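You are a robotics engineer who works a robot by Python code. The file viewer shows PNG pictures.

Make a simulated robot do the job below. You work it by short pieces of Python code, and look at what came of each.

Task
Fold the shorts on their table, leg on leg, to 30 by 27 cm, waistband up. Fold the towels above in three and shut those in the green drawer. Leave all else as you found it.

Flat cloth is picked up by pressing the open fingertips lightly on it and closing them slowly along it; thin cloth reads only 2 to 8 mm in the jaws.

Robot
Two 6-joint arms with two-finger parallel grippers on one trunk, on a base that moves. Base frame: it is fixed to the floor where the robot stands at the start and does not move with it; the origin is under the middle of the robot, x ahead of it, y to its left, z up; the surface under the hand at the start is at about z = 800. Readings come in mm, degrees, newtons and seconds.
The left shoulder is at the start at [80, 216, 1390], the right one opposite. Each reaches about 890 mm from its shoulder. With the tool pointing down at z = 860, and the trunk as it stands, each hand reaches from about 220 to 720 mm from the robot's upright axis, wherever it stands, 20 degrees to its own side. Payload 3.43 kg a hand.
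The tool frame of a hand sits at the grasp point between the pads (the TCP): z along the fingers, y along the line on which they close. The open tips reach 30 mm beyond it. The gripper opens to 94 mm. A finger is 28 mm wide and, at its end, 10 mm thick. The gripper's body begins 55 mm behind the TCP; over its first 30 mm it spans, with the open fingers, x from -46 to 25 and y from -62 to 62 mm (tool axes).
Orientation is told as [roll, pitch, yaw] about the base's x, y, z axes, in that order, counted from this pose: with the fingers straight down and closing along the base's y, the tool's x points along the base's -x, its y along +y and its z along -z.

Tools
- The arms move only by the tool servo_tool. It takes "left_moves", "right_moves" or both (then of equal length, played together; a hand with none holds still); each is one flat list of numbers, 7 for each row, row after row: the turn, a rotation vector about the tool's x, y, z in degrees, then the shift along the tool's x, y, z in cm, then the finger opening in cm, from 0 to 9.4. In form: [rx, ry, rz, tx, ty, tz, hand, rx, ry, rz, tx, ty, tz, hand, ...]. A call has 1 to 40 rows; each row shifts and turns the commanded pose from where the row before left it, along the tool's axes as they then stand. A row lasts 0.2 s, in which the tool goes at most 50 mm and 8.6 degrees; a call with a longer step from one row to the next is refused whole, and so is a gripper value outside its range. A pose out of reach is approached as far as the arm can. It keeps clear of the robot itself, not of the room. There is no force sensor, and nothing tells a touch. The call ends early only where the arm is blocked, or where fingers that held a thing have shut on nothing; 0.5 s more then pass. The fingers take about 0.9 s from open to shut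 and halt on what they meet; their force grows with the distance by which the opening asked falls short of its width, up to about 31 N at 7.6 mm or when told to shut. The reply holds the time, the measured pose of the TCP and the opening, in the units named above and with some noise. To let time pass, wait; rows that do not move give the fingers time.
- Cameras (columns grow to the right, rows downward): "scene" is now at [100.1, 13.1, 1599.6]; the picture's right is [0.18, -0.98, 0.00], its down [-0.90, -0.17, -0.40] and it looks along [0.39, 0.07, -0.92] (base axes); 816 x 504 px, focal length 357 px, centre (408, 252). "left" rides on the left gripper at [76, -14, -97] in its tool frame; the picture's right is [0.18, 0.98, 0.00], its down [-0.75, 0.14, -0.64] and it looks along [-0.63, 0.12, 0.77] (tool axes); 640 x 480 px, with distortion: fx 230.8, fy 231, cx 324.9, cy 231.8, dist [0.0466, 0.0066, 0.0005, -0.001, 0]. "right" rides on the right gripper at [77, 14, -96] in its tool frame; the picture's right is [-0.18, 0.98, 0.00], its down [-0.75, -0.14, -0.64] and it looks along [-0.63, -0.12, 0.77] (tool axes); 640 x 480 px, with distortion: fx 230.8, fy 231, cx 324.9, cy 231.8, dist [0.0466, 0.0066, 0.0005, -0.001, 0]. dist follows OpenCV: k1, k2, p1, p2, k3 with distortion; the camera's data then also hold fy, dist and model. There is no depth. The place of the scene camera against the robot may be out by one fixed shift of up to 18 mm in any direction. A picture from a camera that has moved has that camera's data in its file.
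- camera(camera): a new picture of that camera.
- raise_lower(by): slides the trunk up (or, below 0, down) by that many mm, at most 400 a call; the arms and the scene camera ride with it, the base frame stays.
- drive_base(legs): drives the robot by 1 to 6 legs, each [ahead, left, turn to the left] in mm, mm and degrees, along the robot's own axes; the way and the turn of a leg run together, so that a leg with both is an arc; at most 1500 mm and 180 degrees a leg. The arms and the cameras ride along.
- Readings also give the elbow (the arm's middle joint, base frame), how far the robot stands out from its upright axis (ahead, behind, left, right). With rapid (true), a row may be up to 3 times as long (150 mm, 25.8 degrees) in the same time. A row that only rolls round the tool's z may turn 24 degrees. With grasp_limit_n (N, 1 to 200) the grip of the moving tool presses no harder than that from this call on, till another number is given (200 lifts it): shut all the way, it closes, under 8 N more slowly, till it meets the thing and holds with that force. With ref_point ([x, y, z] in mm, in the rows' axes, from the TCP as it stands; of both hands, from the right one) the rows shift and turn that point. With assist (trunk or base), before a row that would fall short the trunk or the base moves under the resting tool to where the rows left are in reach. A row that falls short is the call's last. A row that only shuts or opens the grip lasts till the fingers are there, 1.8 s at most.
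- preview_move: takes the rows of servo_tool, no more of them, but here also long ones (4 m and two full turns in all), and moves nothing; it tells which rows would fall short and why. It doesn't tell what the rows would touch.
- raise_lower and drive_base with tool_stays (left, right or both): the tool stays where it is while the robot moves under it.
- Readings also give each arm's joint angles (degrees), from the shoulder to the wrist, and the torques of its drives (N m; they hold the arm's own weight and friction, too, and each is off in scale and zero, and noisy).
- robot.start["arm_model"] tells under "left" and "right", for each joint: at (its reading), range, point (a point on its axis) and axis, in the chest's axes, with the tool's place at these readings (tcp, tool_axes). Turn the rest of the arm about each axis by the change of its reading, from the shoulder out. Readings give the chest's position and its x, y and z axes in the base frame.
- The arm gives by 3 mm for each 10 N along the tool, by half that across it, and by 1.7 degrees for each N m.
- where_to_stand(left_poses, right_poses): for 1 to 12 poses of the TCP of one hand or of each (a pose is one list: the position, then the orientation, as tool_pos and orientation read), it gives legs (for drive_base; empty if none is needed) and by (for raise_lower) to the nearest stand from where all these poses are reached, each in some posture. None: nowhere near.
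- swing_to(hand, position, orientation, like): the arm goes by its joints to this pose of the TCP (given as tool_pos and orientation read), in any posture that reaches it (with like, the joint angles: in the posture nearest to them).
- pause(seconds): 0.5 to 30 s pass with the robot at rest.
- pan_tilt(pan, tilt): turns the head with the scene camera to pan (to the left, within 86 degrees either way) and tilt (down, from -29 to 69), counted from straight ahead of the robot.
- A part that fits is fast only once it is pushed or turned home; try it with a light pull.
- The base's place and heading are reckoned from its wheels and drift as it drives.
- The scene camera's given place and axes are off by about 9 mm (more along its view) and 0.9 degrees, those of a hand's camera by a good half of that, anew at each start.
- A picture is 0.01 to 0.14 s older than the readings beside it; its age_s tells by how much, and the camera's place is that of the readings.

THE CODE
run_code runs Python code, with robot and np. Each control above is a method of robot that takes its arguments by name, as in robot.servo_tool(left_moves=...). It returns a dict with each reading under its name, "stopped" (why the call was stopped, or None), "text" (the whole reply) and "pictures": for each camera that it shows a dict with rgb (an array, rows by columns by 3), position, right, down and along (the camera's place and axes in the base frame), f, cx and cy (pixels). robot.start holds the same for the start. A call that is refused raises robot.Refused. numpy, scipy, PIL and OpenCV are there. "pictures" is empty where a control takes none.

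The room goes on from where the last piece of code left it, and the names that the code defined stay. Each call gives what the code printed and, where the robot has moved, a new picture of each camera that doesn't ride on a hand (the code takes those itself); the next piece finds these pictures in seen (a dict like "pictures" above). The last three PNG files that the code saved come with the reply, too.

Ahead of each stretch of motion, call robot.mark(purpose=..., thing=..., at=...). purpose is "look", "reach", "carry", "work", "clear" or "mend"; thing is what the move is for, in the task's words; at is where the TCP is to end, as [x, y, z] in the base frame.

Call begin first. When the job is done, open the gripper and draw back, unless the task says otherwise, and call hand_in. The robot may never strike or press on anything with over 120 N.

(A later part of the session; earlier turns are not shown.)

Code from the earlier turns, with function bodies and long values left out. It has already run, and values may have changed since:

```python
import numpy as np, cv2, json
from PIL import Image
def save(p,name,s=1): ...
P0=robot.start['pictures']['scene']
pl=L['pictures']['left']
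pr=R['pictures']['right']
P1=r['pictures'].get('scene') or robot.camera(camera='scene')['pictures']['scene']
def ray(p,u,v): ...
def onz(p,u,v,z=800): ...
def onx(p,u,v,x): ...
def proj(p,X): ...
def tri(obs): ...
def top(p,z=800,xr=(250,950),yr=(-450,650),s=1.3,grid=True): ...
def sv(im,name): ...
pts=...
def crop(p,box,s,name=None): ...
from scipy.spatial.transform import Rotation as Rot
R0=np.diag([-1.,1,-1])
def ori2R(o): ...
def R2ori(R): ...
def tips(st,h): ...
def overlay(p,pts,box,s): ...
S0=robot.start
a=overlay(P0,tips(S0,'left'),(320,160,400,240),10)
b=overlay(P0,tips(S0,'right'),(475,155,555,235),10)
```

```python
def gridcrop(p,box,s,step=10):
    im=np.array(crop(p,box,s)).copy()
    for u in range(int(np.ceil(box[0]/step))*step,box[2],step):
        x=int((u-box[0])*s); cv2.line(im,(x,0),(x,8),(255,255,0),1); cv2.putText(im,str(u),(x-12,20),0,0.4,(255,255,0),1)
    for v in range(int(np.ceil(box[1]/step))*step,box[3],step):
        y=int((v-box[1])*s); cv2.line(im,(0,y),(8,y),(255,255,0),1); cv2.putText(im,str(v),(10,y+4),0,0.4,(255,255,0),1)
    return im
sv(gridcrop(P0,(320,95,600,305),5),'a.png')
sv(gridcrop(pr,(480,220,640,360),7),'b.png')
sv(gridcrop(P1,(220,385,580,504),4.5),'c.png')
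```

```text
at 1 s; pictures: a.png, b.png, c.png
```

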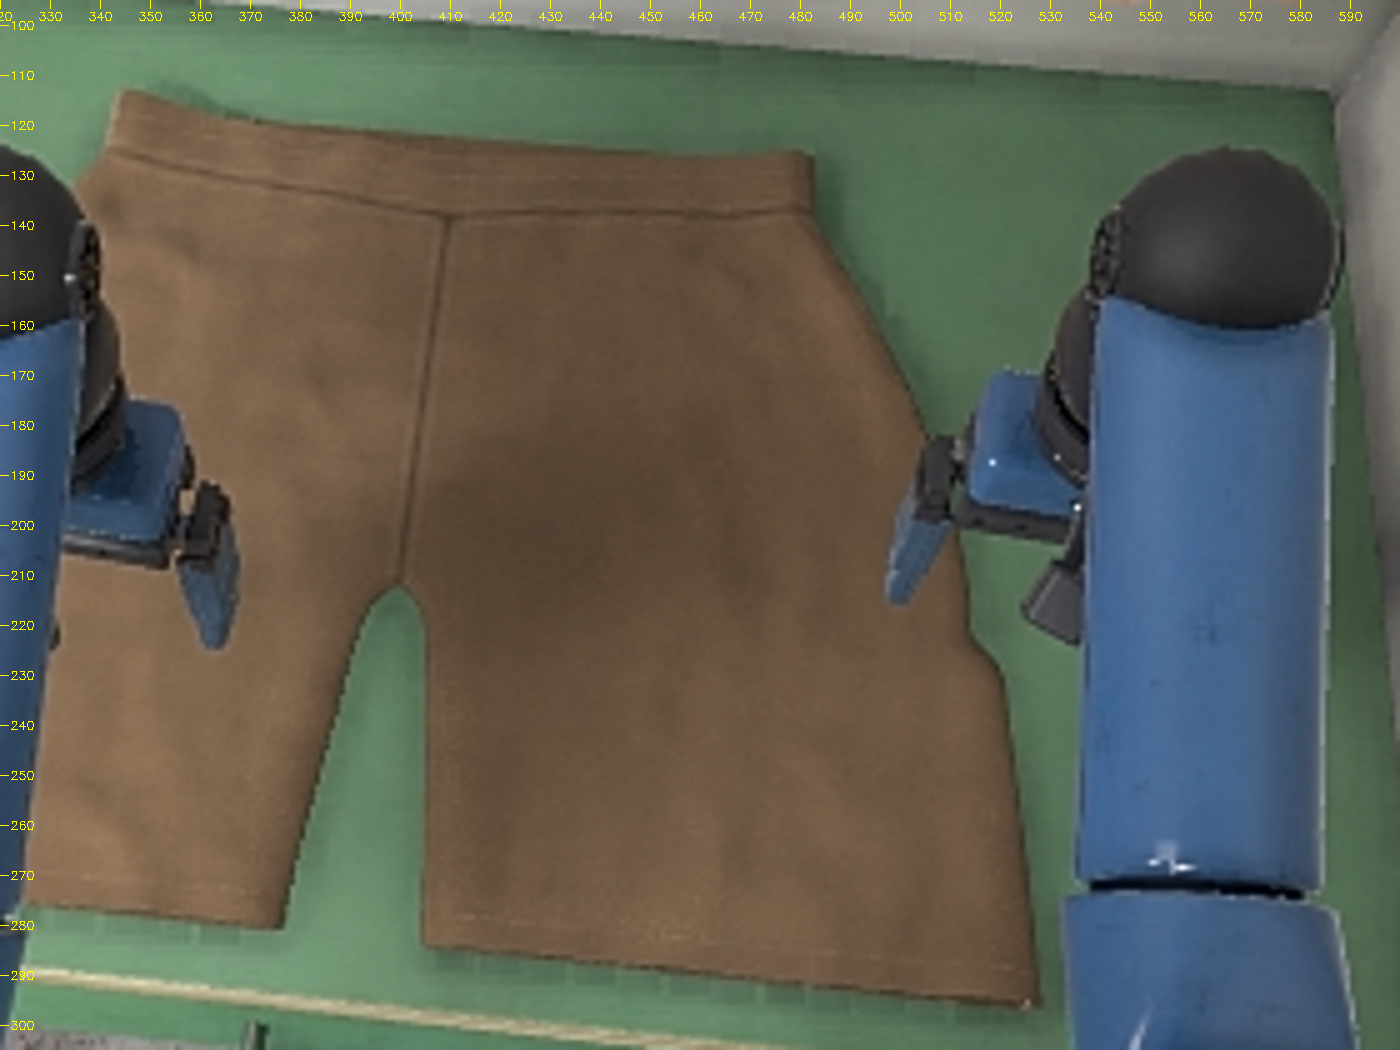

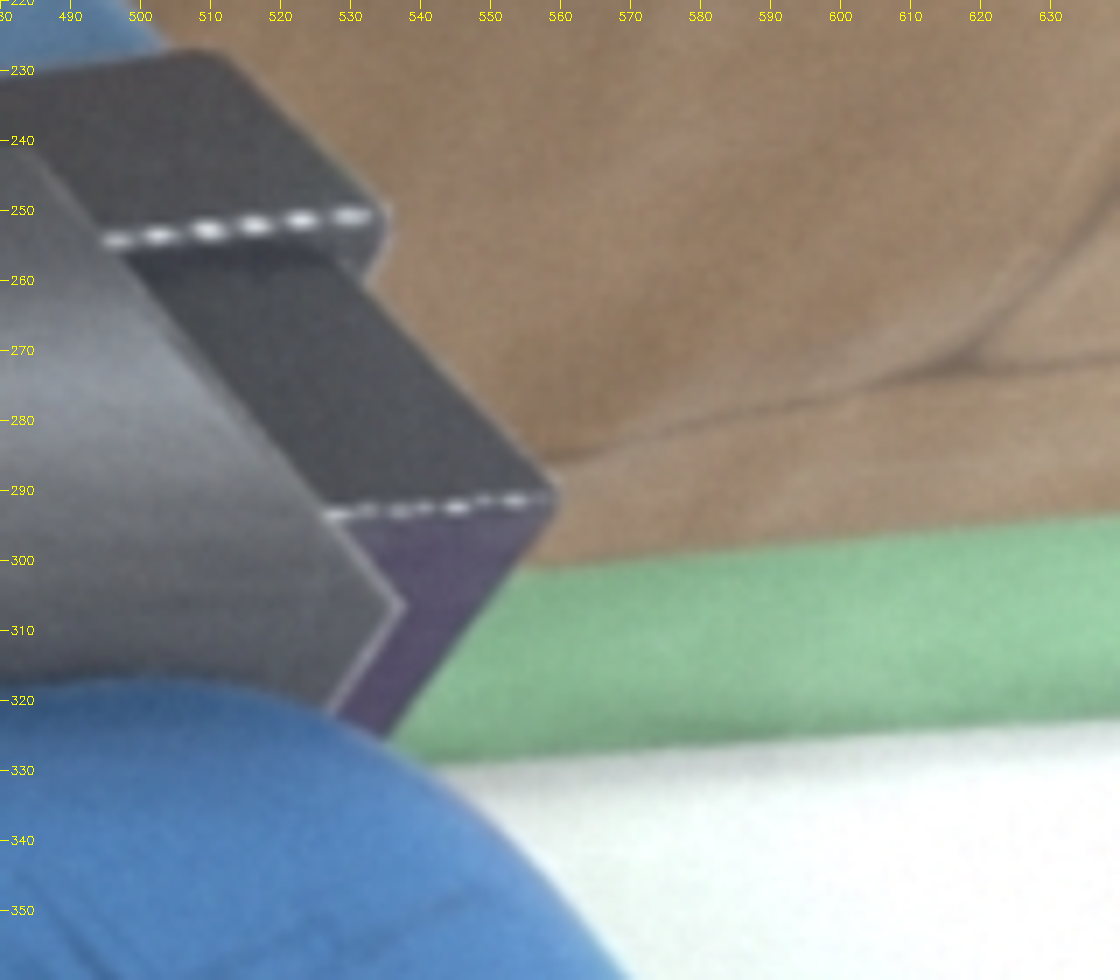

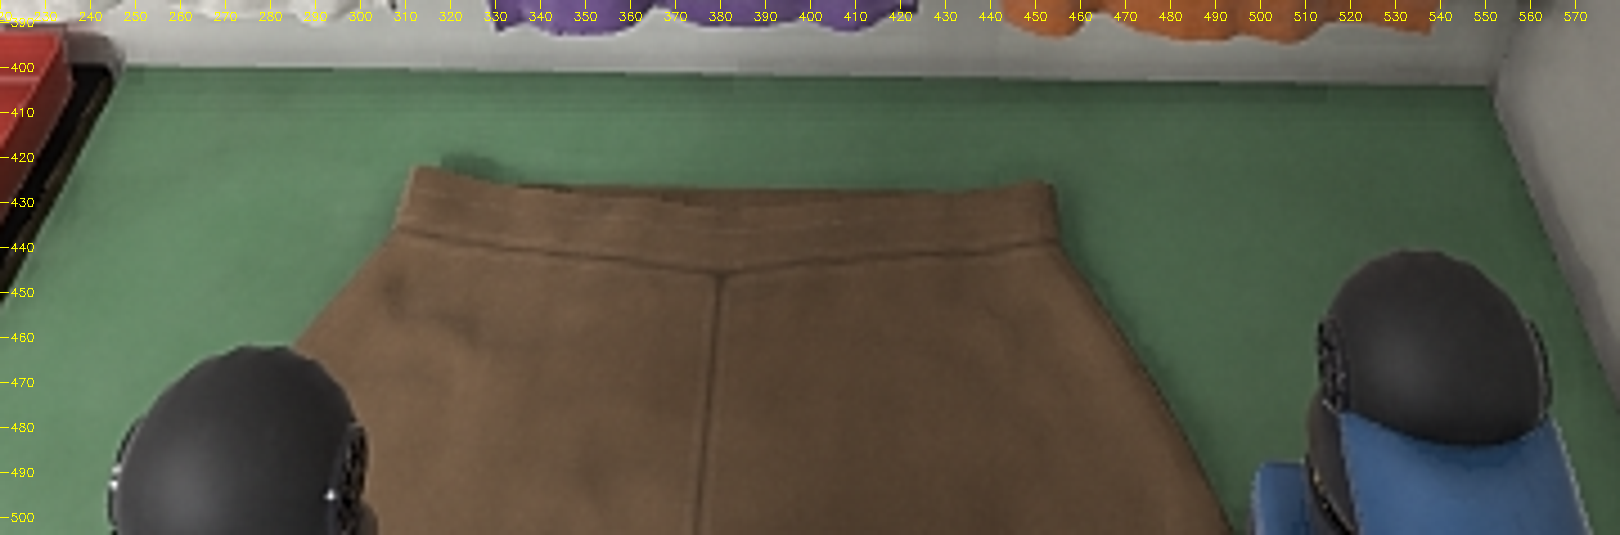

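```python
from scipy.optimize import least_squares
CAL={'scene':np.zeros(9),'left':np.zeros(6),'right':np.zeros(6)}
def corr(p,cam,c=None,head=0.0):
    c=CAL[cam] if c is None else c
    M=np.stack([p['right'],p['down'],p['along']],1).astype(float)
    U,_,Vt=np.linalg.svd(M);M=U@Vt
    pos=np.array(p['position'],float)+M@c[3:6]
    if cam=='scene': pos=pos+c[6:9]
    M2=M@Rot.from_rotvec(np.radians(c[:3])).as_matrix()
    q=dict(p);q['position']=pos;q['right']=M2[:,0];q['down']=M2[:,1];q['along']=M2[:,2];q['raw']=p
    return q
def toolpt(st,h,v): return np.array(st[h+'_tool_pos'])+ori2R(st[h+'_orientation'])@np.array(v,float)
KN=[] # known 3D: (cam,pic,X,u,v,sigma)
c4=lambda u,v:(150+u/4,130+v/4)
for X,uv in [((14,-47,30),(397,148)),((-14,-47,30),(402,305)),((14,47,30),(1052,257)),((-14,47,30),(982,396))]:
    KN.append(('left',pl,toolpt(S0,'left',X),*c4(*uv),1.2))
for X,uv in [((14,-47,30),(376,209)),((-14,-47,30),(441,347)),((14,47,30),(1008,90)),((-14,47,30),(1005,258))]:
    KN.append(('right',pr,toolpt(S0,'right',X),*c4(*uv),1.2))
KN.append(('scene',P0,toolpt(S0,'left',(14,-51.5,29)),363.0,224.8,0.6))
KN.append(('scene',P0,toolpt(S0,'right',(14,51.5,29)),499.5,215.8,0.6))
a5=lambda u,v:(320+u/5,95+v/5); c45=lambda u,v:(220+u/4.5,385+v/4.5)
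# free points: name -> (height above table, sigma, obs)
FP={'seam':(8,5,[('scene',P0,*a5(448,218)),('scene',P1,*c45(720,274)),('right',pr,480+965/7,220+365/7)]),
 'bumpo':(4,3,[('scene',P0,*a5(1000,670)),('right',pr,*c4(620,62))]),
 'bumpi':(4,3,[('scene',P0,*a5(969,636)),('right',pr,*c4(728,140))]),
 'wL':(8,5,[('scene',P0,*a5(123,90)),('scene',P1,*c45(415,167))]),
 'wR':(8,5,[('scene',P0,*a5(811,152)),('scene',P1,*c45(1050,181))]),
 'tBR':(0,0.5,[('scene',P0,*a5(1331,92)),('scene',P1,*c45(1489,87))]),
}
# line constraints: line from two pixels in a picture at height h; other pixel must lie on it
LC=[(('scene',P0,a5(1331,92),a5(200,9)),0,[('right',pr,480+500/7,220+760/7),('right',pr,480+1100/7,220+718/7),('left',pl,5/1.5,535/1.5),('left',pl,125/1.5,533/1.5)]),
    (('scene',P0,a5(350,665),a5(284,925)),3,[('left',pl,*c4(249,5)),('left',pl,*c4(268,215))]),
    (('scene',P0,a5(426,640),a5(423,940)),3,[('left',pl,*c4(40,5)),('left',pl,*c4(120,185))]),
    (('scene',P0,(276.5,90),(216.5,277)),0,[('left',pl,765/1.5,443/1.5),('left',pl,958/1.5,268/1.5)]),
]
ZT=800.
def solve(zprior=(800,5),verbose=True):
    global ZT
    names=list(FP)
    x0=np.concatenate([CAL['scene'],CAL['left'],CAL['right'],[ZT]]+[onz(corr(FP[n][2][0][1],FP[n][2][0][0]),*FP[n][2][0][2:4],ZT+FP[n][0]) for n in names])
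    def res(x,dbg=False):
        c={'scene':x[:9],'left':x[9:15],'right':x[15:21]};zt=x[21];r=[]
        r+=list(c['scene']/np.array([.6,.6,.6,5,5,8,7,7,7]))
        for h in('left','right'): r+=list(c[h]/np.array([.4,.4,.4,3,3,4]))
        r.append((zt-zprior[0])/zprior[1])
        cache={}
        def C(p,cam):
            if id(p) not in cache: cache[id(p)]=corr(p,cam,c[cam])
            return cache[id(p)]
        for cam,p,X,u,v,s in KN:
            e=proj(C(p,cam),X)[0]-[u,v]; r+=list(e/s)
            if dbg: print('K',cam,e.round(1))
        for i,n in enumerate(names):
            X=x[22+3*i:25+3*i];r.append((X[2]-zt-FP[n][0])/FP[n][1])
            for cam,p,u,v in FP[n][2]:
                e=proj(C(p,cam),X)[0]-[u,v]; r+=list(e/(0.6 if cam=='scene' else 1.5))
                if dbg: print(n,cam,X.round(),e.round(1))
        for (cam,p,a,b),h,obs in LC:
            A=onz(C(p,cam),*a,zt+h);B=onz(C(p,cam),*b,zt+h);d=(B-A)/np.linalg.norm(B-A)
            for cam2,p2,u,v in obs:
                X=onz(C(p2,cam2),u,v,zt+h);e=np.cross(d,X-A)[2];r.append(e/3)
                if dbg: print('L',cam2,round(e,1))
        return np.array(r)
    s=least_squares(res,x0,loss='soft_l1',f_scale=2)
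    x=s.x;CAL['scene']=x[:9];CAL['left']=x[9:15];CAL['right']=x[15:21];ZT=x[21]
    if verbose: res(x,True)
    print({k:v.round(2) for k,v in CAL.items()},ZT,s.cost)
solve()
sv(top(corr(P0,'scene'),z=ZT+4),'t0.png')
```

```text
K left [ 0.6 -1.4]
K left [0.5 1.8]
K left [-0.7 -0.9]
K left [-1.1  0.5]
K right [-0.3 -0.8]
K right [0.6 1. ]
K right [ 0.  -0.5]
K right [-0.4  0.4]
K scene [-0.3 -0.6]
K scene [ 0.2 -0.1]
seam scene [754. 143. 806.] [-0.3 -0.1]
seam scene [754. 143. 806.] [-0.   0.5]
seam right [754. 143. 806.] [-0.4  1.8]
bumpo scene [ 532. -180.  803.] [0.4 0.8]
bumpo right [ 532. -180.  803.] [1.3 0.9]
bumpi scene [ 552. -162.  802.] [-0.1 -0.4]
bumpi right [ 552. -162.  802.] [-0.5 -0.7]
wL scene [807. 343. 807.] [-0.2  0.1]
wL scene [807. 343. 807.] [ 0.2 -0.1]
wR scene [836. -49. 807.] [-0.2  0.2]
wR scene [836. -49. 807.] [ 0.1 -0.2]
tBR scene [ 944. -339.  799.] [0.1 0.3]
tBR scene [ 944. -339.  799.] [-0.1 -0.3]
L right -0.0
L right -0.5
L left 1.3
L left -1.9
L left -0.7
L left 0.6
L left -0.8
L left -0.1
L left 1.4
L left 1.2
{'scene': array([-0.98, -0.42, -0.35, -0.65,  0.48,  1.69, -0.99,  0.92,  0.09]), 'left': array([ 0.05,  0.15,  0.15, -3.18, -2.84,  6.66]), 'right': array([-0.42, -0.14,  0.51,  0.82,  4.91,  2.62])} 798.5588720375698 15.279328577796814
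at 1 s; pictures: t0.png
```

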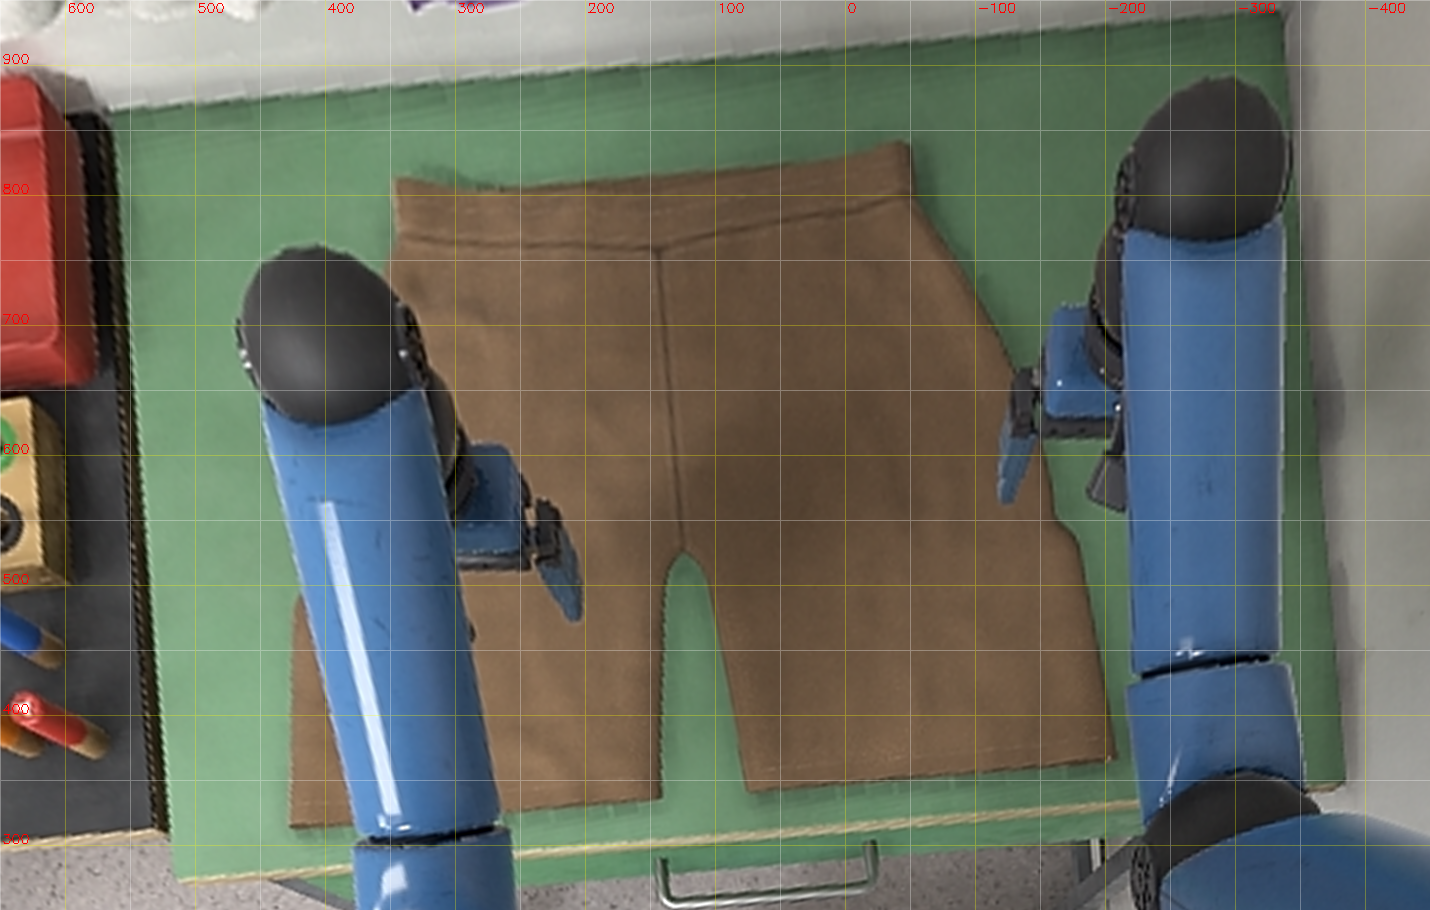

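```python
TA=np.radians(4.85); TO=np.array([310.5,66,0.])
def TM(): return np.array([[np.cos(TA),-np.sin(TA),0],[np.sin(TA),np.cos(TA),0],[0,0,1]])
def T2B(X): return np.array(X,float)@TM().T+TO
def B2T(X): return (np.array(X,float)-TO)@TM()
def tcam(p,cam):
    q=corr(p,cam); q['position']=B2T(q['position'])
    for k in('right','down','along'): q[k]=q[k]@TM()
    return q
Q0=tcam(P0,'scene');Q1=tcam(P1,'scene')
for uw in (600,610,620):
    mL=onx(Q1,191,294.5,uw);mR=onx(Q1,565.5,298.5,uw)
    print(uw,mL.round(),mR.round(),onz(Q1,176,311,mL[2]).round(),onz(Q1,576,314.5,mR[2]).round())
for k,(a,b) in pts.items():
    print(k,tri([(Q0,a[0]/2,a[1]/2),(Q1,b[0]/2,b[1]/2)])[0].round(),onx(Q0,a[0]/2,a[1]/2,510).round(),onx(Q1,b[0]/2,b[1]/2,510).round())
sv(gridcrop(P1,(165,275,385,410),7),'a.png');sv(gridcrop(P1,(385,275,605,410),7),'b.png')
sv(gridcrop(P0,(190,0,660,125),3.4),'c.png')
```

```text
600 [ 600.  524. 1171.] [ 600. -430. 1170.] [ 528.  520. 1171.] [ 532. -428. 1170.]
610 [ 610.  531. 1165.] [ 610. -435. 1163.] [ 537.  527. 1165.] [ 541. -434. 1163.]
620 [ 620.  539. 1158.] [ 620. -440. 1157.] [ 546.  534. 1158.] [ 550. -439. 1157.]
waistL [504. 229. 822.] [510. 231. 816.] [510. 232. 815.]
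waistR [ 504. -157.  818.] [ 510. -158.  811.] [ 510. -158.  810.]
tableBR [ 581. -450.  814.] [ 510. -412.  885.] [ 510. -412.  896.]
tableBL [628. 473. 764.] [510. 405. 880.] [510. 395. 899.]
seamtop [446.  39. 810.] [510.  47. 734.] [510.  47. 720.]
purpL [521. 174. 920.] [510. 170. 930.] [510. 171. 932.]
purpR [520. -75. 943.] [510. -76. 951.] [510. -73. 954.]
orL [ 524. -126.  932.] [ 510. -126.  944.] [ 510. -122.  947.]
orR [ 500. -366.  952.] [ 510. -372.  942.] [ 510. -371.  941.]
whR [532. 237. 927.] [510. 230. 947.] [510. 228. 951.]
whL [533. 495. 911.] [510. 480. 932.] [510. 477. 936.]
at 1 s; pictures: a.png, b.png, c.png
```

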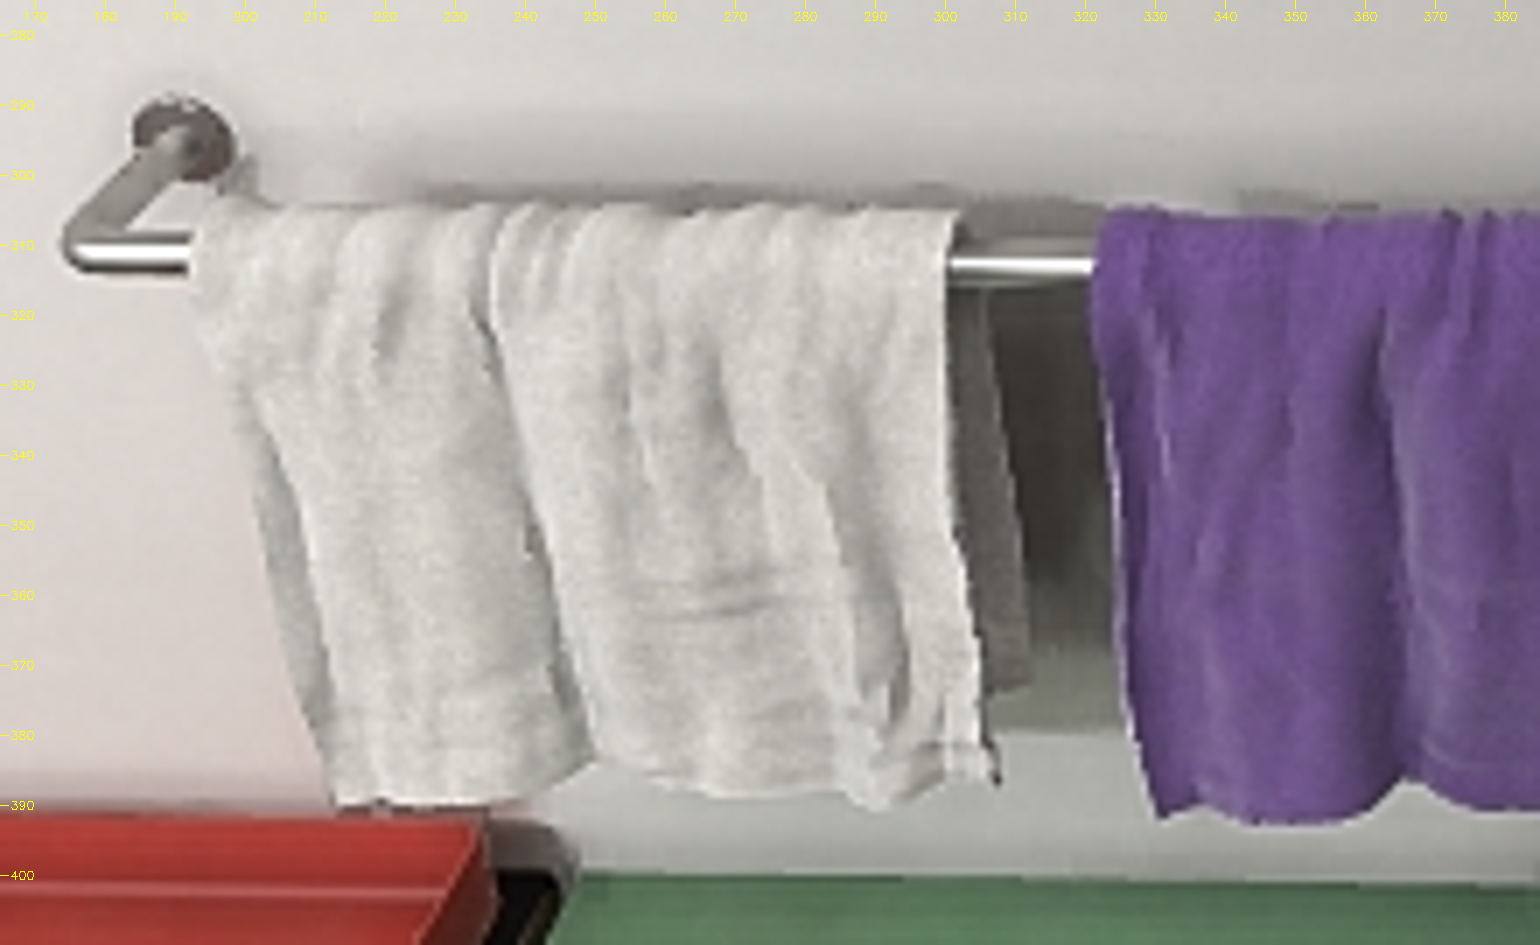

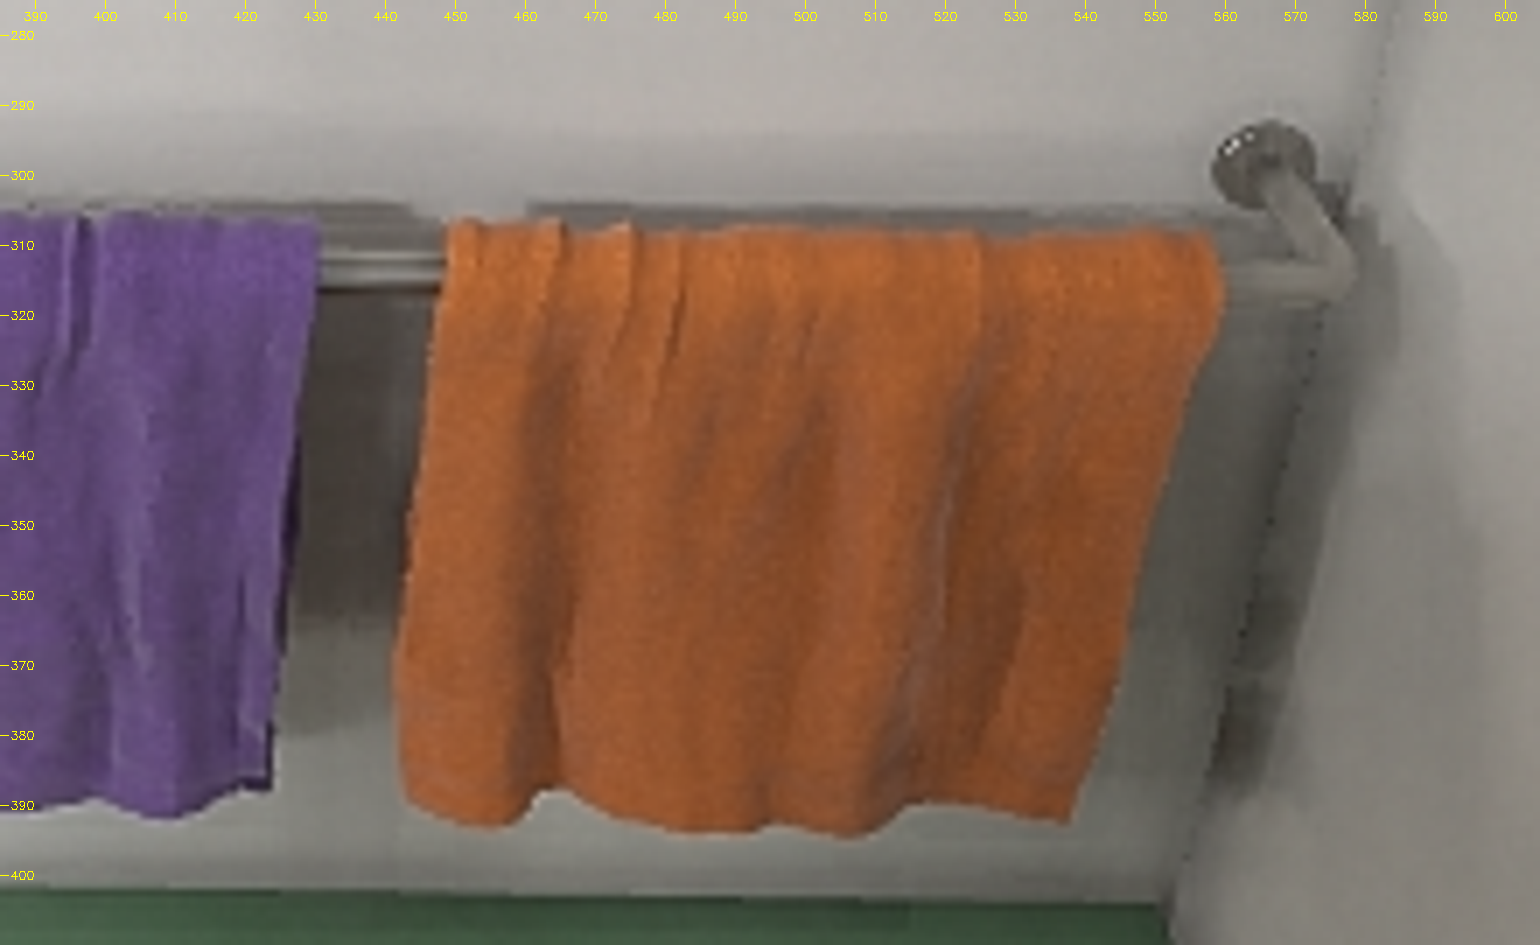

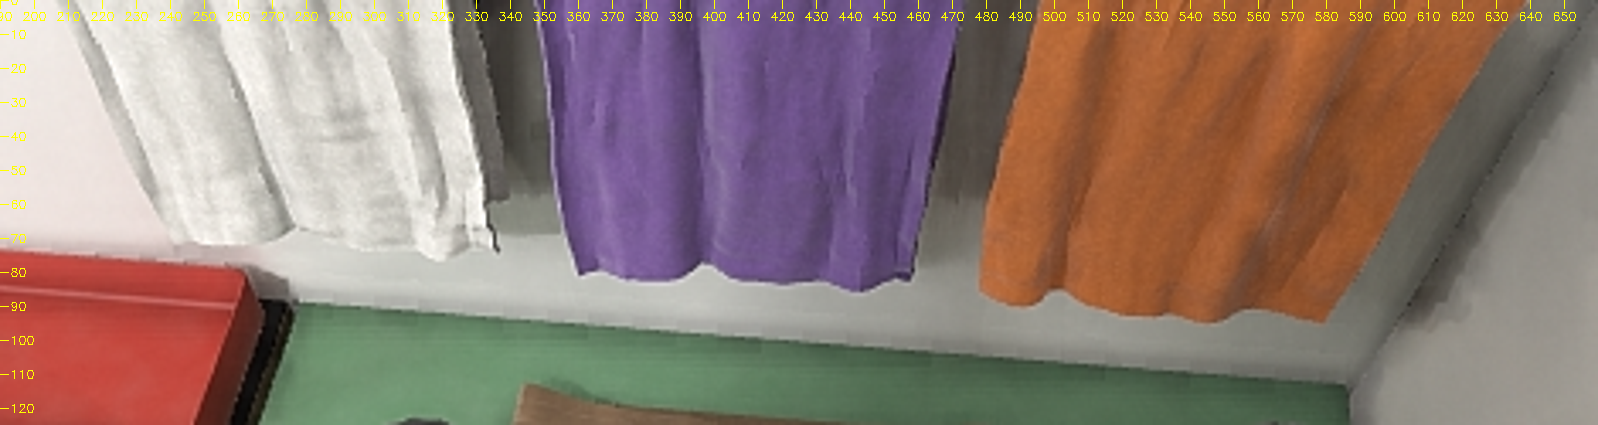

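```python
AM=robot.start['arm_model']; JI=[0,1,3,4,5,6]
def fk(h,q):
    m=AM[h];R=np.eye(3);t=np.zeros(3);pts=[]
    for k,i in enumerate(JI):
        a=np.array(m['axis'][i]);a=a/np.linalg.norm(a);p=np.array(m['point'][i])
        pts.append(R@p+t)
        Ri=Rot.from_rotvec(a*np.radians(q[k]-m['at'][i])).as_matrix()
        t=R@(p-Ri@p)+t;R=R@Ri
    return R@np.array(m['tcp'])+t,R@np.array(m['tool_axes']).T,np.array(pts)
def ik(h,p,R,q0=None):
    m=AM[h];lo=np.array([m['range'][i][0] for i in JI])+1;hi=np.array([m['range'][i][1] for i in JI])-1
    q0=np.array([m['at'][i] for i in JI]) if q0 is None else np.array(q0)
    q0=np.clip(q0,lo+.01,hi-.01)
    def f(q):
        a,b,_=fk(h,q);return np.concatenate([a-p,200*Rot.from_matrix(b@R.T).as_rotvec()])
    s=least_squares(f,q0,bounds=(lo,hi),max_nfev=60)
    return s.x,np.linalg.norm(s.fun)
def Rz(a): return Rot.from_euler('z',a,degrees=True).as_matrix()
def Rx(a): return Rot.from_euler('x',a,degrees=True).as_matrix()
def Ry(a): return Rot.from_euler('y',a,degrees=True).as_matrix()
def hand(tilt=0,yaw=0,roll=0,side=0):
    # table frame. tilt: fingers lean forward; side: fingers lean to the left; roll: about vertical before the tilt
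    return Rz(yaw)@Rx(side)@Ry(-tilt)@Rz(roll)@R0
def ikT(h,tip,R,stand,q0=None):
    # stand=(u,v,heading,chest z); tip = fingertip centre
    p=np.array(tip,float)-30*R[:,2];M=Rz(stand[2]);o=np.array([stand[0],stand[1],stand[3]])
    q,e=ik(h,M.T@(p-o),M.T@R,q0);a,b,pts=fk(h,q)
    return q,e,np.vstack([pts,a])@M.T+o
def segd(a,b,c,d):
    s=np.linspace(0,1,25)[:,None];A=a+(b-a)*s;B=c+(d-c)*s
    return np.linalg.norm(A[:,None]-B[None],axis=2).min()
def armd(A,B):
    ch=lambda P:[(P[1],P[2]),(P[2],P[4]),(P[4],P[6])]
    return min(segd(*x,*y) for x in ch(A) for y in ch(B))
def chk(stand,L,Rr):
    out=[]
    for h,x in(('left',L),('right',Rr)):
        if x is None: continue
        q,e,P=ikT(h,x[0],x[1],stand,x[2] if len(x)>2 else None);out.append(P)
        print('  ',h,'q',q.round(),'err',round(e,1),'elb',P[2].round(),'wr',P[4].round())
    if len(out)==2: print('   arm gap',round(armd(*out)))
print(hand(30)[:,2],hand(0,side=20)[:,2])
for px in [(500,349),(514,322),(317,327),(246,283),(512,325)]: print(px,onz(Q0,*px,0).round(),onz(Q0,*px,700).round())
for stand in [(-315,-40,-4.85,1250),(-290,-40,-4.85,1280),(-290,-40,-4.85,1230),(-260,-40,-4.85,1280)]:
    print(stand);chk(stand,((495,-140,807),hand(32)),((55,-255,807),hand(25)))
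for stand in [(-290,240,-4.85,1250),(-290,300,-4.85,1250),(-290,350,-4.85,1250)]:
    print(stand);chk(stand,((495,220,815),hand(32)),((55,335,815),hand(25)))
```

```text
[ 0.5        0.        -0.8660254] [ 0.          0.34202014 -0.93969262]
(500, 349) [  29. -402.    0.] [ -78. -241.  700.]
(514, 322) [ 154. -463.    0.] [  -7. -275.  700.]
(317, 327) [ 37. 410.   0.] [-73. 216. 700.]
(246, 283) [203. 784.   0.] [ 20. 426. 700.]
(512, 325) [ 140. -454.    0.] [ -15. -270.  700.]
(-315, -40, -4.85, 1250)
   left q [-23.  63.  12. -19. -45.  36.] err 19.2 elb [  85.   11. 1121.] wr [ 350. -126. 1007.]
   right q [ -7. -19. 139.  -1. -94.   2.] err 0.0 elb [-339. -264.  896.] wr [ -44. -255. 1020.]
   arm gap 310
(-290, -40, -4.85, 1280)
   left q [-24.  61.  12. -20. -45.  39.] err 11.5 elb [ 101.    8. 1135.] wr [ 359. -132. 1008.]
   right q [ -7. -26. 137.  -1. -87.   2.] err 0.0 elb [-353. -266.  938.] wr [ -44. -255. 1020.]
   arm gap 319
(-290, -40, -4.85, 1230)
   left q [-24.  59.  25. -18. -57.  35.] err 0.0 elb [  96.   10. 1074.] wr [ 370. -140. 1006.]
   right q [ -7. -22. 145.  -1. -97.   2.] err 0.0 elb [-332. -265.  881.] wr [ -44. -255. 1020.]
   arm gap 304
(-260, -40, -4.85, 1280)
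   left q [-25.  51.  32. -19. -56.  37.] err 0.0 elb [ 101.   16. 1080.] wr [ 370. -140. 1006.]
   right q [ -7. -32. 140.  -1. -84.   2.] err 0.0 elb [-356. -268.  952.] wr [ -44. -255. 1020.]
   arm gap 311
(-290, 240, -4.85, 1250)
   left q [-17.  46.  48. -13. -65.  24.] err 0.0 elb [  74.  340. 1027.] wr [ 370.  220. 1014.]
   right q [ -65.    6.  115.  -22. -107.   50.] err 0.0 elb [-190.   84.  894.] wr [ -44.  335. 1028.]
   arm gap 82
(-290, 300, -4.85, 1250)
   left q [-22.  55.  31. -17. -58.  32.] err 0.0 elb [  91.  363. 1072.] wr [ 370.  220. 1014.]
   right q [ -59.   -1.  124.  -21. -106.   45.] err 0.0 elb [-212.  102.  887.] wr [ -44.  335. 1028.]
   arm gap 126
(-290, 350, -4.85, 1250)
   left q [-26.  64.  12. -21. -48.  40.] err 11.2 elb [ 101.  383. 1125.] wr [ 359.  229. 1015.]
   right q [ -53.   -7.  130.  -19. -105.   40.] err 0.0 elb [-235.  121.  886.] wr [ -44.  335. 1028.]
   arm gap 171
at 1 s; pictures: none, as the robot has not moved
```

```python
from scipy.interpolate import PchipInterpolator
from scipy.spatial.transform import Slerp
ST=dict(robot.start); CMD={}; OPEN={'left':9.4,'right':9.4}
def sync(hs=('left','right')):
    for h in hs: CMD[h]=(np.array(ST[h+'_tool_pos'],float),ori2R(ST[h+'_orientation']))
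sync()
def upd(r):
    for k,v in r.items():
        if k!='pictures': ST[k]=v
    if r.get('stopped'): print('STOPPED:',r['stopped'])
    return r
def tipT(h,cmd=False):
    p,R=CMD[h] if cmd else (np.array(ST[h+'_tool_pos'],float),ori2R(ST[h+'_orientation']))
    return B2T(p+30*R[:,2]),TM().T@R
def standT():
    x,y,hd=ST['robot x, y, heading'];c=B2T([x,y,0]);return (c[0],c[1],hd-np.degrees(TA),ST['chest position'][2])
def show():
    for h in('left','right'):
        t,R=tipT(h);c,Rc=tipT(h,True)
        print(h,'tip',t.round(1),'d',(t-c).round(1),'dang',np.degrees(Rot.from_matrix(R@Rc.T).magnitude()).round(1),'open',ST[h+'_opening'],'q',ST[h+'_joint angles'],'tq',ST[h+'_joint torques'])
    print('stand',np.round(standT(),1),'out',ST['stands out'],'t',ST['clock'])
def plan(W,speed=35,rs=6.5,n=None,ease=True):
    # W: hand -> list of (tip in table frame or None, R or None, opening cm or None); equal lengths
    hs=list(W);K=len(W[hs[0]]);D={}
    for h in hs:
        t,R=tipT(h,True);T=[t];RR=[R];O=[OPEN[h]]
        for w in W[h]:
            T.append(T[-1] if w[0] is None else np.array(w[0],float));RR.append(RR[-1] if w[1] is None else w[1]);O.append(O[-1] if len(w)<3 or w[2] is None else w[2])
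        D[h]=(np.array(T),Rot.from_matrix(np.array(RR)),np.array(O))
    seg=np.full(K,0.05)
    for h in hs:
        T,RR,O=D[h]
        seg=np.maximum(seg,np.linalg.norm(np.diff(T,axis=0),axis=1)/speed)
        seg=np.maximum(seg,np.degrees((RR[:-1].inv()*RR[1:]).magnitude())/rs)
    s=np.r_[0,np.cumsum(seg)]
    N=n or int(np.ceil(s[-1]+(1.5 if ease else 0)))
    while True:
        x=np.arange(1,N+1)/N
        if ease and N>3:
            v=np.minimum(1,np.minimum(np.arange(1,N+1),np.arange(N,0,-1))/2.5);x=np.cumsum(v)/v.sum()
        x=np.clip(x*s[-1],0,s[-1]);rows={};poses={};ok=True
        for h in hs:
            T,RR,O=D[h];Tp=PchipInterpolator(s,T)(x);Rp=Slerp(s,RR)(x).as_matrix();Op=np.interp(x,s,O)
            p,R=CMD[h];rw=[];ps=[]
            for t,Rt,o in zip(Tp,Rp,Op):
                Rn=TM()@Rt;pn=T2B(t)-30*Rn[:,2]
                rv=np.degrees(Rot.from_matrix(R.T@Rn).as_rotvec());sh=R.T@(pn-p)/10
                if np.linalg.norm(rv)>8.4 or np.linalg.norm(sh)>4.9: ok=False
                rw.append([*rv,*sh,float(np.clip(o,0,9.4))]);p,R=pn,Rn;ps.append((p,R))
            rows[h]=np.array(rw);poses[h]=ps
        if ok: return rows,poses
        N+=1
def preview(W,**k):
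    rows,poses=plan(W,**k)
    r=robot.preview_move(**{h+'_moves':[float(v) for v in rows[h][:40].ravel()] for h in rows});print(len(list(rows.values())[0]),'rows:',r['text'][:700])
def go(W,limit=None,quiet=False,**k):
    rows,poses=plan(W,**k);N=len(list(rows.values())[0])
    for a in range(0,N,40):
        kw={h+'_moves':[float(v) for v in rows[h][a:a+40].ravel()] for h in rows}
        if limit: kw['grasp_limit_n']=limit
        r=upd(robot.servo_tool(**kw));b=min(a+40,N)-1
        for h in rows: CMD[h]=poses[h][b];OPEN[h]=rows[h][b][6]
        if r.get('stopped'):
            print(r['text'][:600]);show();sync(list(rows));return r
    if not quiet: show()
    return r
def pic(c):
    r=upd(robot.camera(camera=c));p=r['pictures'][c];p['st']=dict(ST);return p
def mark(purpose,thing,tip): robot.mark(purpose=purpose,thing=thing,at=[float(v) for v in T2B(tip)+[0,0,25]])
W={'right':[((10,-250,890),hand(0,roll=50),7.0)]}
preview(W)
chk(standT(),None,((10,-250,890),hand(0,roll=50)))
```

```text
10 rows: every row is in reach
   right q [  -7.  -12.  126.    0. -114.  -48.] err 1.2 elb [-296. -262. 1027.] wr [   9. -250. 1124.]
at 1 s; pictures: scene
```

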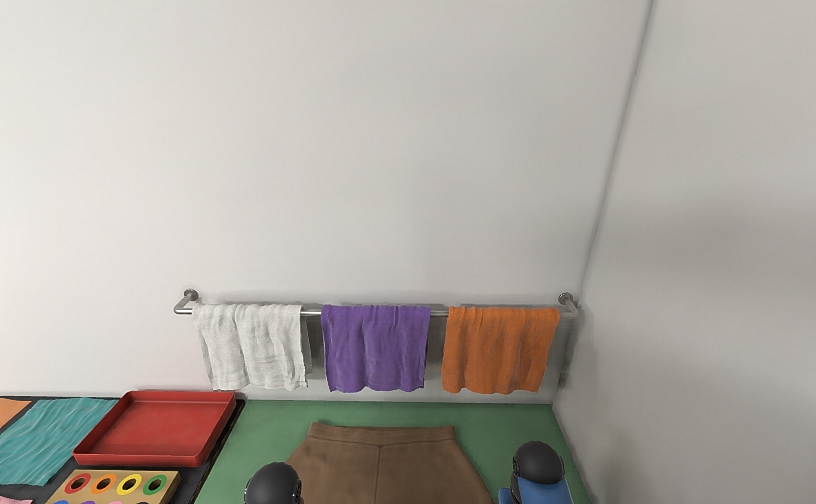

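```python
mark('look','shorts, and room for the base at the table',(15,-250,885))
upd(robot.pan_tilt(pan=8,tilt=58))
go({'right':[((15,-250,885),hand(0,roll=70),6.0)]})
pr2=pic('right');P2=pic('scene')
sv(np.array(Image.fromarray(pr2['rgb']).rotate(180).resize((1280,960),Image.BICUBIC)),'a.png')
```

```text
left tip [149.8 159.4 888.1] d [ 0.2 -0.  -0.3] dang 0.1 open 93.9 q [3.4, 3.7, 0.0, 109.8, 0.1, -113.5, -3.4] tq [0.42, 6.63, 0.14, 6.34, 0.1, -0.05, -0.04]
right tip [  14.7 -250.6  884.5] d [-0.3 -0.6 -0.5] dang 0.2 open 60.1 q [-6.9, -11.8, 0.0, 125.3, 0.2, -113.5, -67.9] tq [0.7, 4.71, -1.4, 6.31, 0.11, 0.1, 0.2]
stand [-317.1  -39.    -4.9 1389.4] out [490.0, 330.0, 300.0, 300.0] t 6.1
at 6 s; pictures: scene, a.png
```

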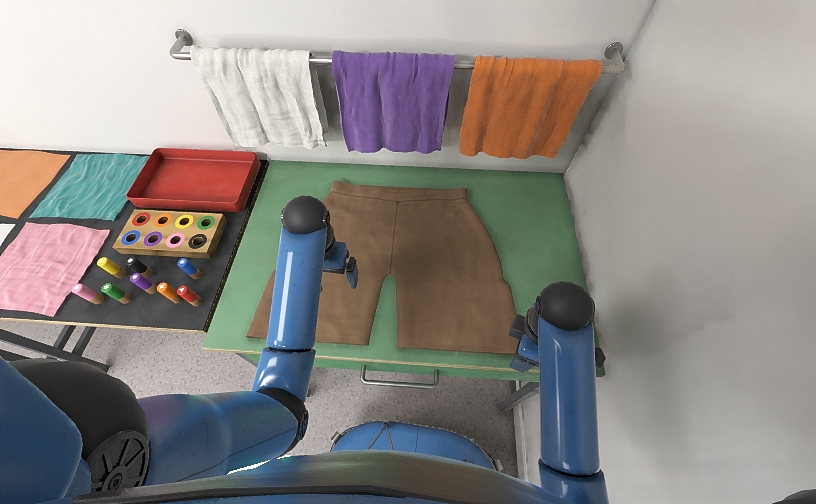

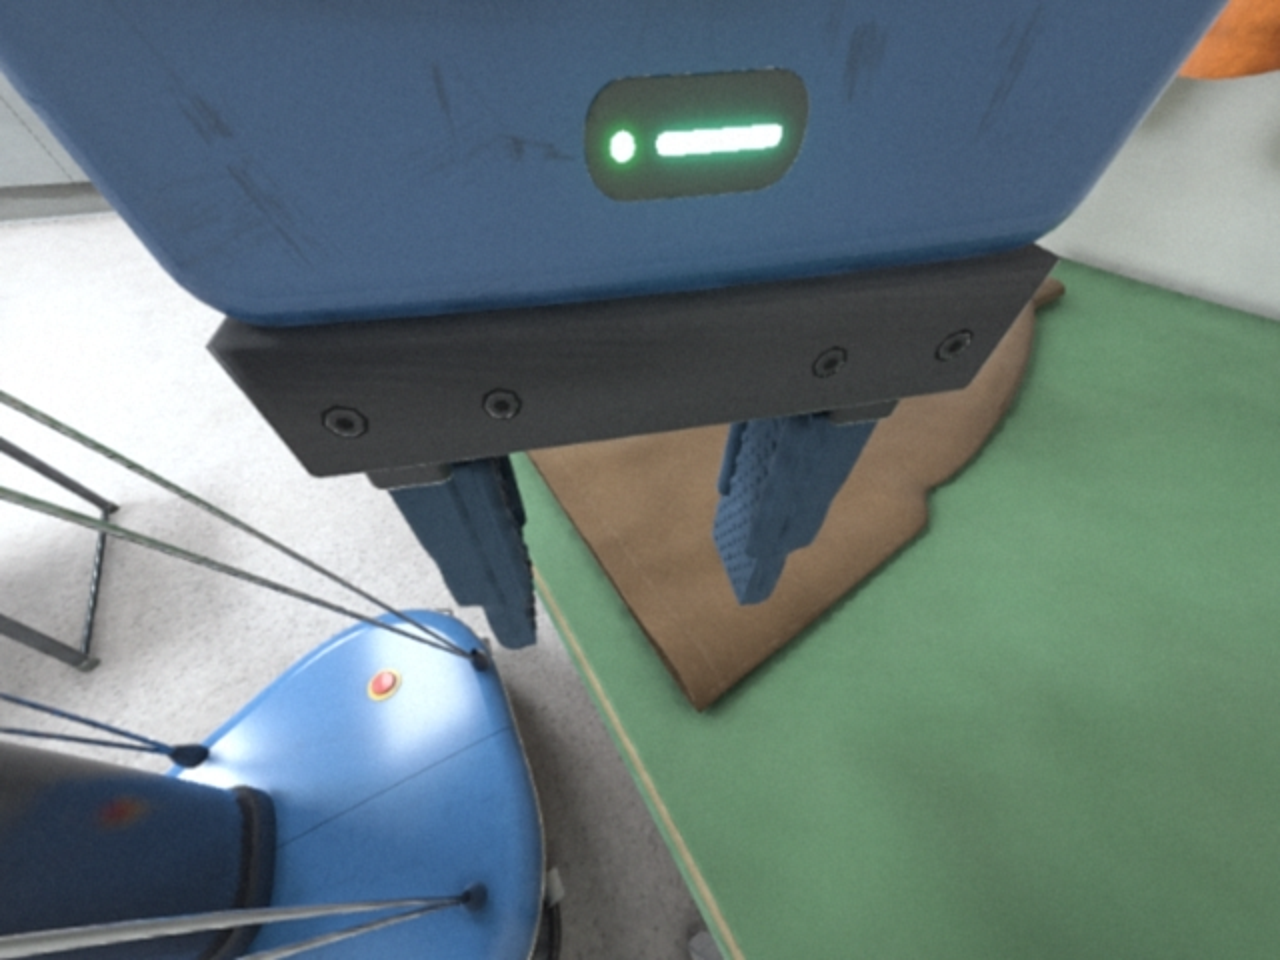

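```python
Q2=tcam(P2,'scene');qr2=tcam(pr2,'right')
rr=lambda u,v:(640-u/2,480-v/2)
sv(gridcrop(P2,(290,340,550,490),5.5),'a.png')
print(tri([(Q2,386,423),(qr2,*rr(480,658))]))
for z in (150,200,250,300):
    print(z,[onz(qr2,*rr(*p),z).round() for p in [(480,658),(475,898),(190,755),(540,850),(510,720),(275,860),(240,795),(420,610)]],onz(Q2,400,422,z).round())
for p in [(0,392),(0,492),(0,945),(0,742),(0,700)]:
    o,d=ray(qr2,*rr(*p));print(p,[(o+d*t).round() for t in (300,450,600)])
```

```text
(array([-82.21384289,  48.67971194, 297.9896527 ]), [array([0.2, 0.6]), array([-0.5,  0.5])])
150 [array([-97., 123., 150.]), array([-208., -194.,  150.]), array([-536.,  218.,  150.]), array([-112., -195.,  150.]), array([-88.,  -8., 150.]), array([-434.,   -2.,  150.]), array([-473.,  113.,  150.]), array([-167.,  280.,  150.])] [-60.   7. 150.]
200 [array([-92.,  97., 200.]), array([-197., -201.,  200.]), array([-507.,  187.,  200.]), array([-107., -202.,  200.]), array([-84., -26., 200.]), array([-410.,  -20.,  200.]), array([-447.,   88.,  200.]), array([-158.,  246.,  200.])] [-65.   6. 200.]
250 [array([-88.,  72., 250.]), array([-186., -208.,  250.]), array([-477.,  156.,  250.]), array([-102., -208.,  250.]), array([-80., -43., 250.]), array([-386.,  -38.,  250.]), array([-421.,   64.,  250.]), array([-150.,  211.,  250.])] [-70.   4. 250.]
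300 [array([-84.,  47., 300.]), array([-176., -215.,  300.]), array([-447.,  125.,  300.]), array([ -97., -215.,  300.]), array([-76., -61., 300.]), array([-362.,  -56.,  300.]), array([-395.,   39.,  300.]), array([-142.,  177.,  300.])] [-75.   3. 300.]
(0, 392) [array([-146.,  -65.,  897.]), array([-207.,   59.,  839.]), array([-269.,  183.,  782.])]
(0, 492) [array([-162.,  -87.,  872.]), array([-231.,   26.,  802.]), array([-301.,  139.,  732.])]
(0, 945) [array([-198., -209.,  792.]), array([-286., -157.,  682.]), array([-374., -105.,  572.])]
(0, 742) [array([-190., -155.,  820.]), array([-273.,  -75.,  724.]), array([-357.,    4.,  628.])]
(0, 700) [array([-186., -143.,  827.]), array([-268.,  -57.,  735.]), array([-350.,   28.,  642.])]
at 6 s; pictures: a.png
```

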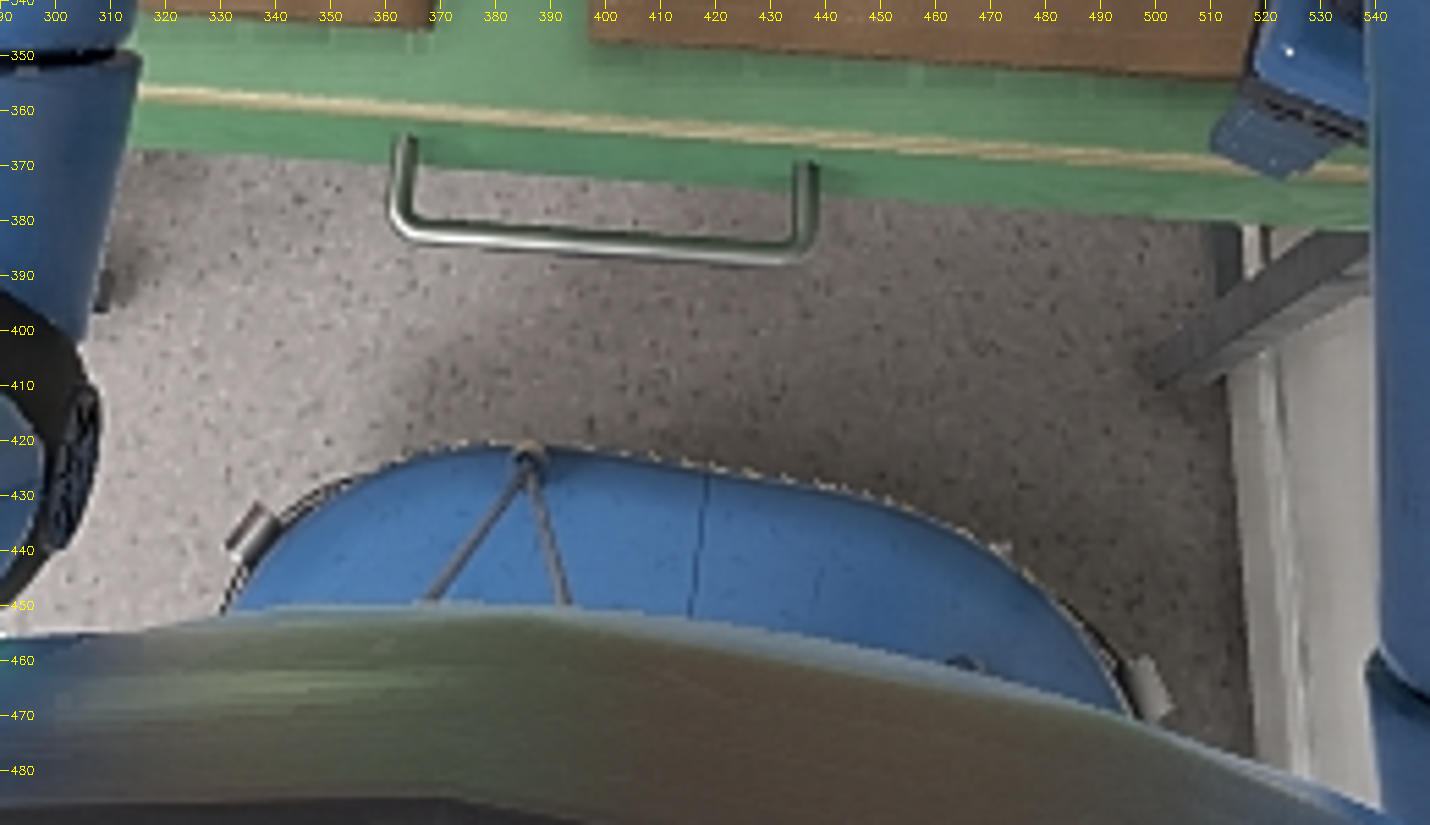

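```python
for stand in [(-317,-39,-4.85,1230),(-317,-39,-4.85,1210)]:
    for tl,yw in((33,-5),(37,-5)):
        print(stand,tl);chk(stand,((495,-140,807),hand(tl,yw)),((55,-255,807),hand(22,4)))
for stand in [(-280,330,0,1220),(-280,300,0,1220),(-280,330,-4.85,1220),(-280,360,-4.85,1220)]:
    print(stand);chk(stand,((495,225,815),hand(35,3)),((55,345,815),hand(22,0)))
print('mid')
for stand in [(-317,-39,-4.85,1220),(-280,330,-4.85,1220)]:
    d=stand[1]+39
    chk(stand,((485,-140+d*0.9,890),hand(35)),((62,-245+d,930),hand(28,0)))
```

```text
(-317, -39, -4.85, 1230) 33
   left q [-22.  65.  12. -16. -46.  29.] err 9.9 elb [  87.   14. 1110.] wr [ 357. -122. 1004.]
   right q [  -5.  -15.  140.    2. -104.   -3.] err 0.0 elb [-313. -260.  870.] wr [ -33. -261. 1025.]
   arm gap 309
(-317, -39, -4.85, 1230) 37
   left q [-22.  64.  12. -19. -43.  33.] err 2.9 elb [  84.   12. 1105.] wr [ 351. -126.  995.]
   right q [  -5.  -15.  140.    2. -104.   -3.] err 0.0 elb [-313. -260.  870.] wr [ -33. -261. 1025.]
   arm gap 304
(-317, -39, -4.85, 1210) 33
   left q [-22.  67.  12. -16. -48.  29.] err 4.7 elb [  90.   12. 1100.] wr [ 362. -126. 1004.]
   right q [  -5.  -13.  143.    2. -108.   -3.] err 0.0 elb [-300. -261.  848.] wr [ -33. -261. 1025.]
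   arm gap 307
(-317, -39, -4.85, 1210) 37
   left q [-23.  60.  24. -17. -51.  29.] err 0.0 elb [  77.   16. 1064.] wr [ 354. -128.  995.]
   right q [  -5.  -13.  143.    2. -108.   -3.] err 0.0 elb [-300. -261.  848.] wr [ -33. -261. 1025.]
   arm gap 296
(-280, 330, 0, 1220)
   left q [-30.  64.  17. -23. -53.  43.] err 0.0 elb [  94.  373. 1093.] wr [ 360.  218. 1007.]
   right q [ -54.   -4.  133.  -20. -114.   43.] err 3.8 elb [-192.  125.  856.] wr [ -35.  343. 1030.]
   arm gap 131
(-280, 300, 0, 1220)
   left q [-28.  55.  36. -20. -61.  36.] err 0.0 elb [  79.  367. 1040.] wr [ 360.  218. 1007.]
   right q [ -57.   -0.  129.  -20. -114.   46.] err 5.2 elb [-181.  114.  858.] wr [ -35.  342. 1029.]
   arm gap 94
(-280, 330, -4.85, 1220)
   left q [-26.  53.  40. -21. -64.  38.] err 0.0 elb [  86.  380. 1031.] wr [ 360.  218. 1007.]
   right q [ -57.   -1.  131.  -19. -114.   42.] err 1.8 elb [-199.  133.  857.] wr [ -34.  344. 1031.]
   arm gap 102
(-280, 360, -4.85, 1220)
   left q [-28.  60.  25. -23. -58.  44.] err 0.0 elb [  97.  388. 1072.] wr [ 360.  218. 1007.]
   right q [ -53.   -4.  134.  -18. -114.   38.] err 0.1 elb [-211.  147.  856.] wr [ -33.  345. 1033.]
   arm gap 128
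mid
   left q [-24.  59.  41. -17. -69.  30.] err 0.0 elb [  70.   12. 1064.] wr [ 350. -140. 1082.]
   right q [ -10.   -2.  146.   -4. -114.    3.] err 57.9 elb [-230. -258.  857.] wr [ -15. -240. 1093.]
   arm gap 247
   left q [-28.  55.  49. -19. -74.  33.] err 0.0 elb [  84.  365. 1042.] wr [ 350.  192. 1082.]
   right q [ -12.   -5.  146.   -6. -114.    4.] err 84.2 elb [-212.  109.  856.] wr [  14.  138. 1080.]
   arm gap 216
at 6 s; pictures: none, as the robot has not moved
```

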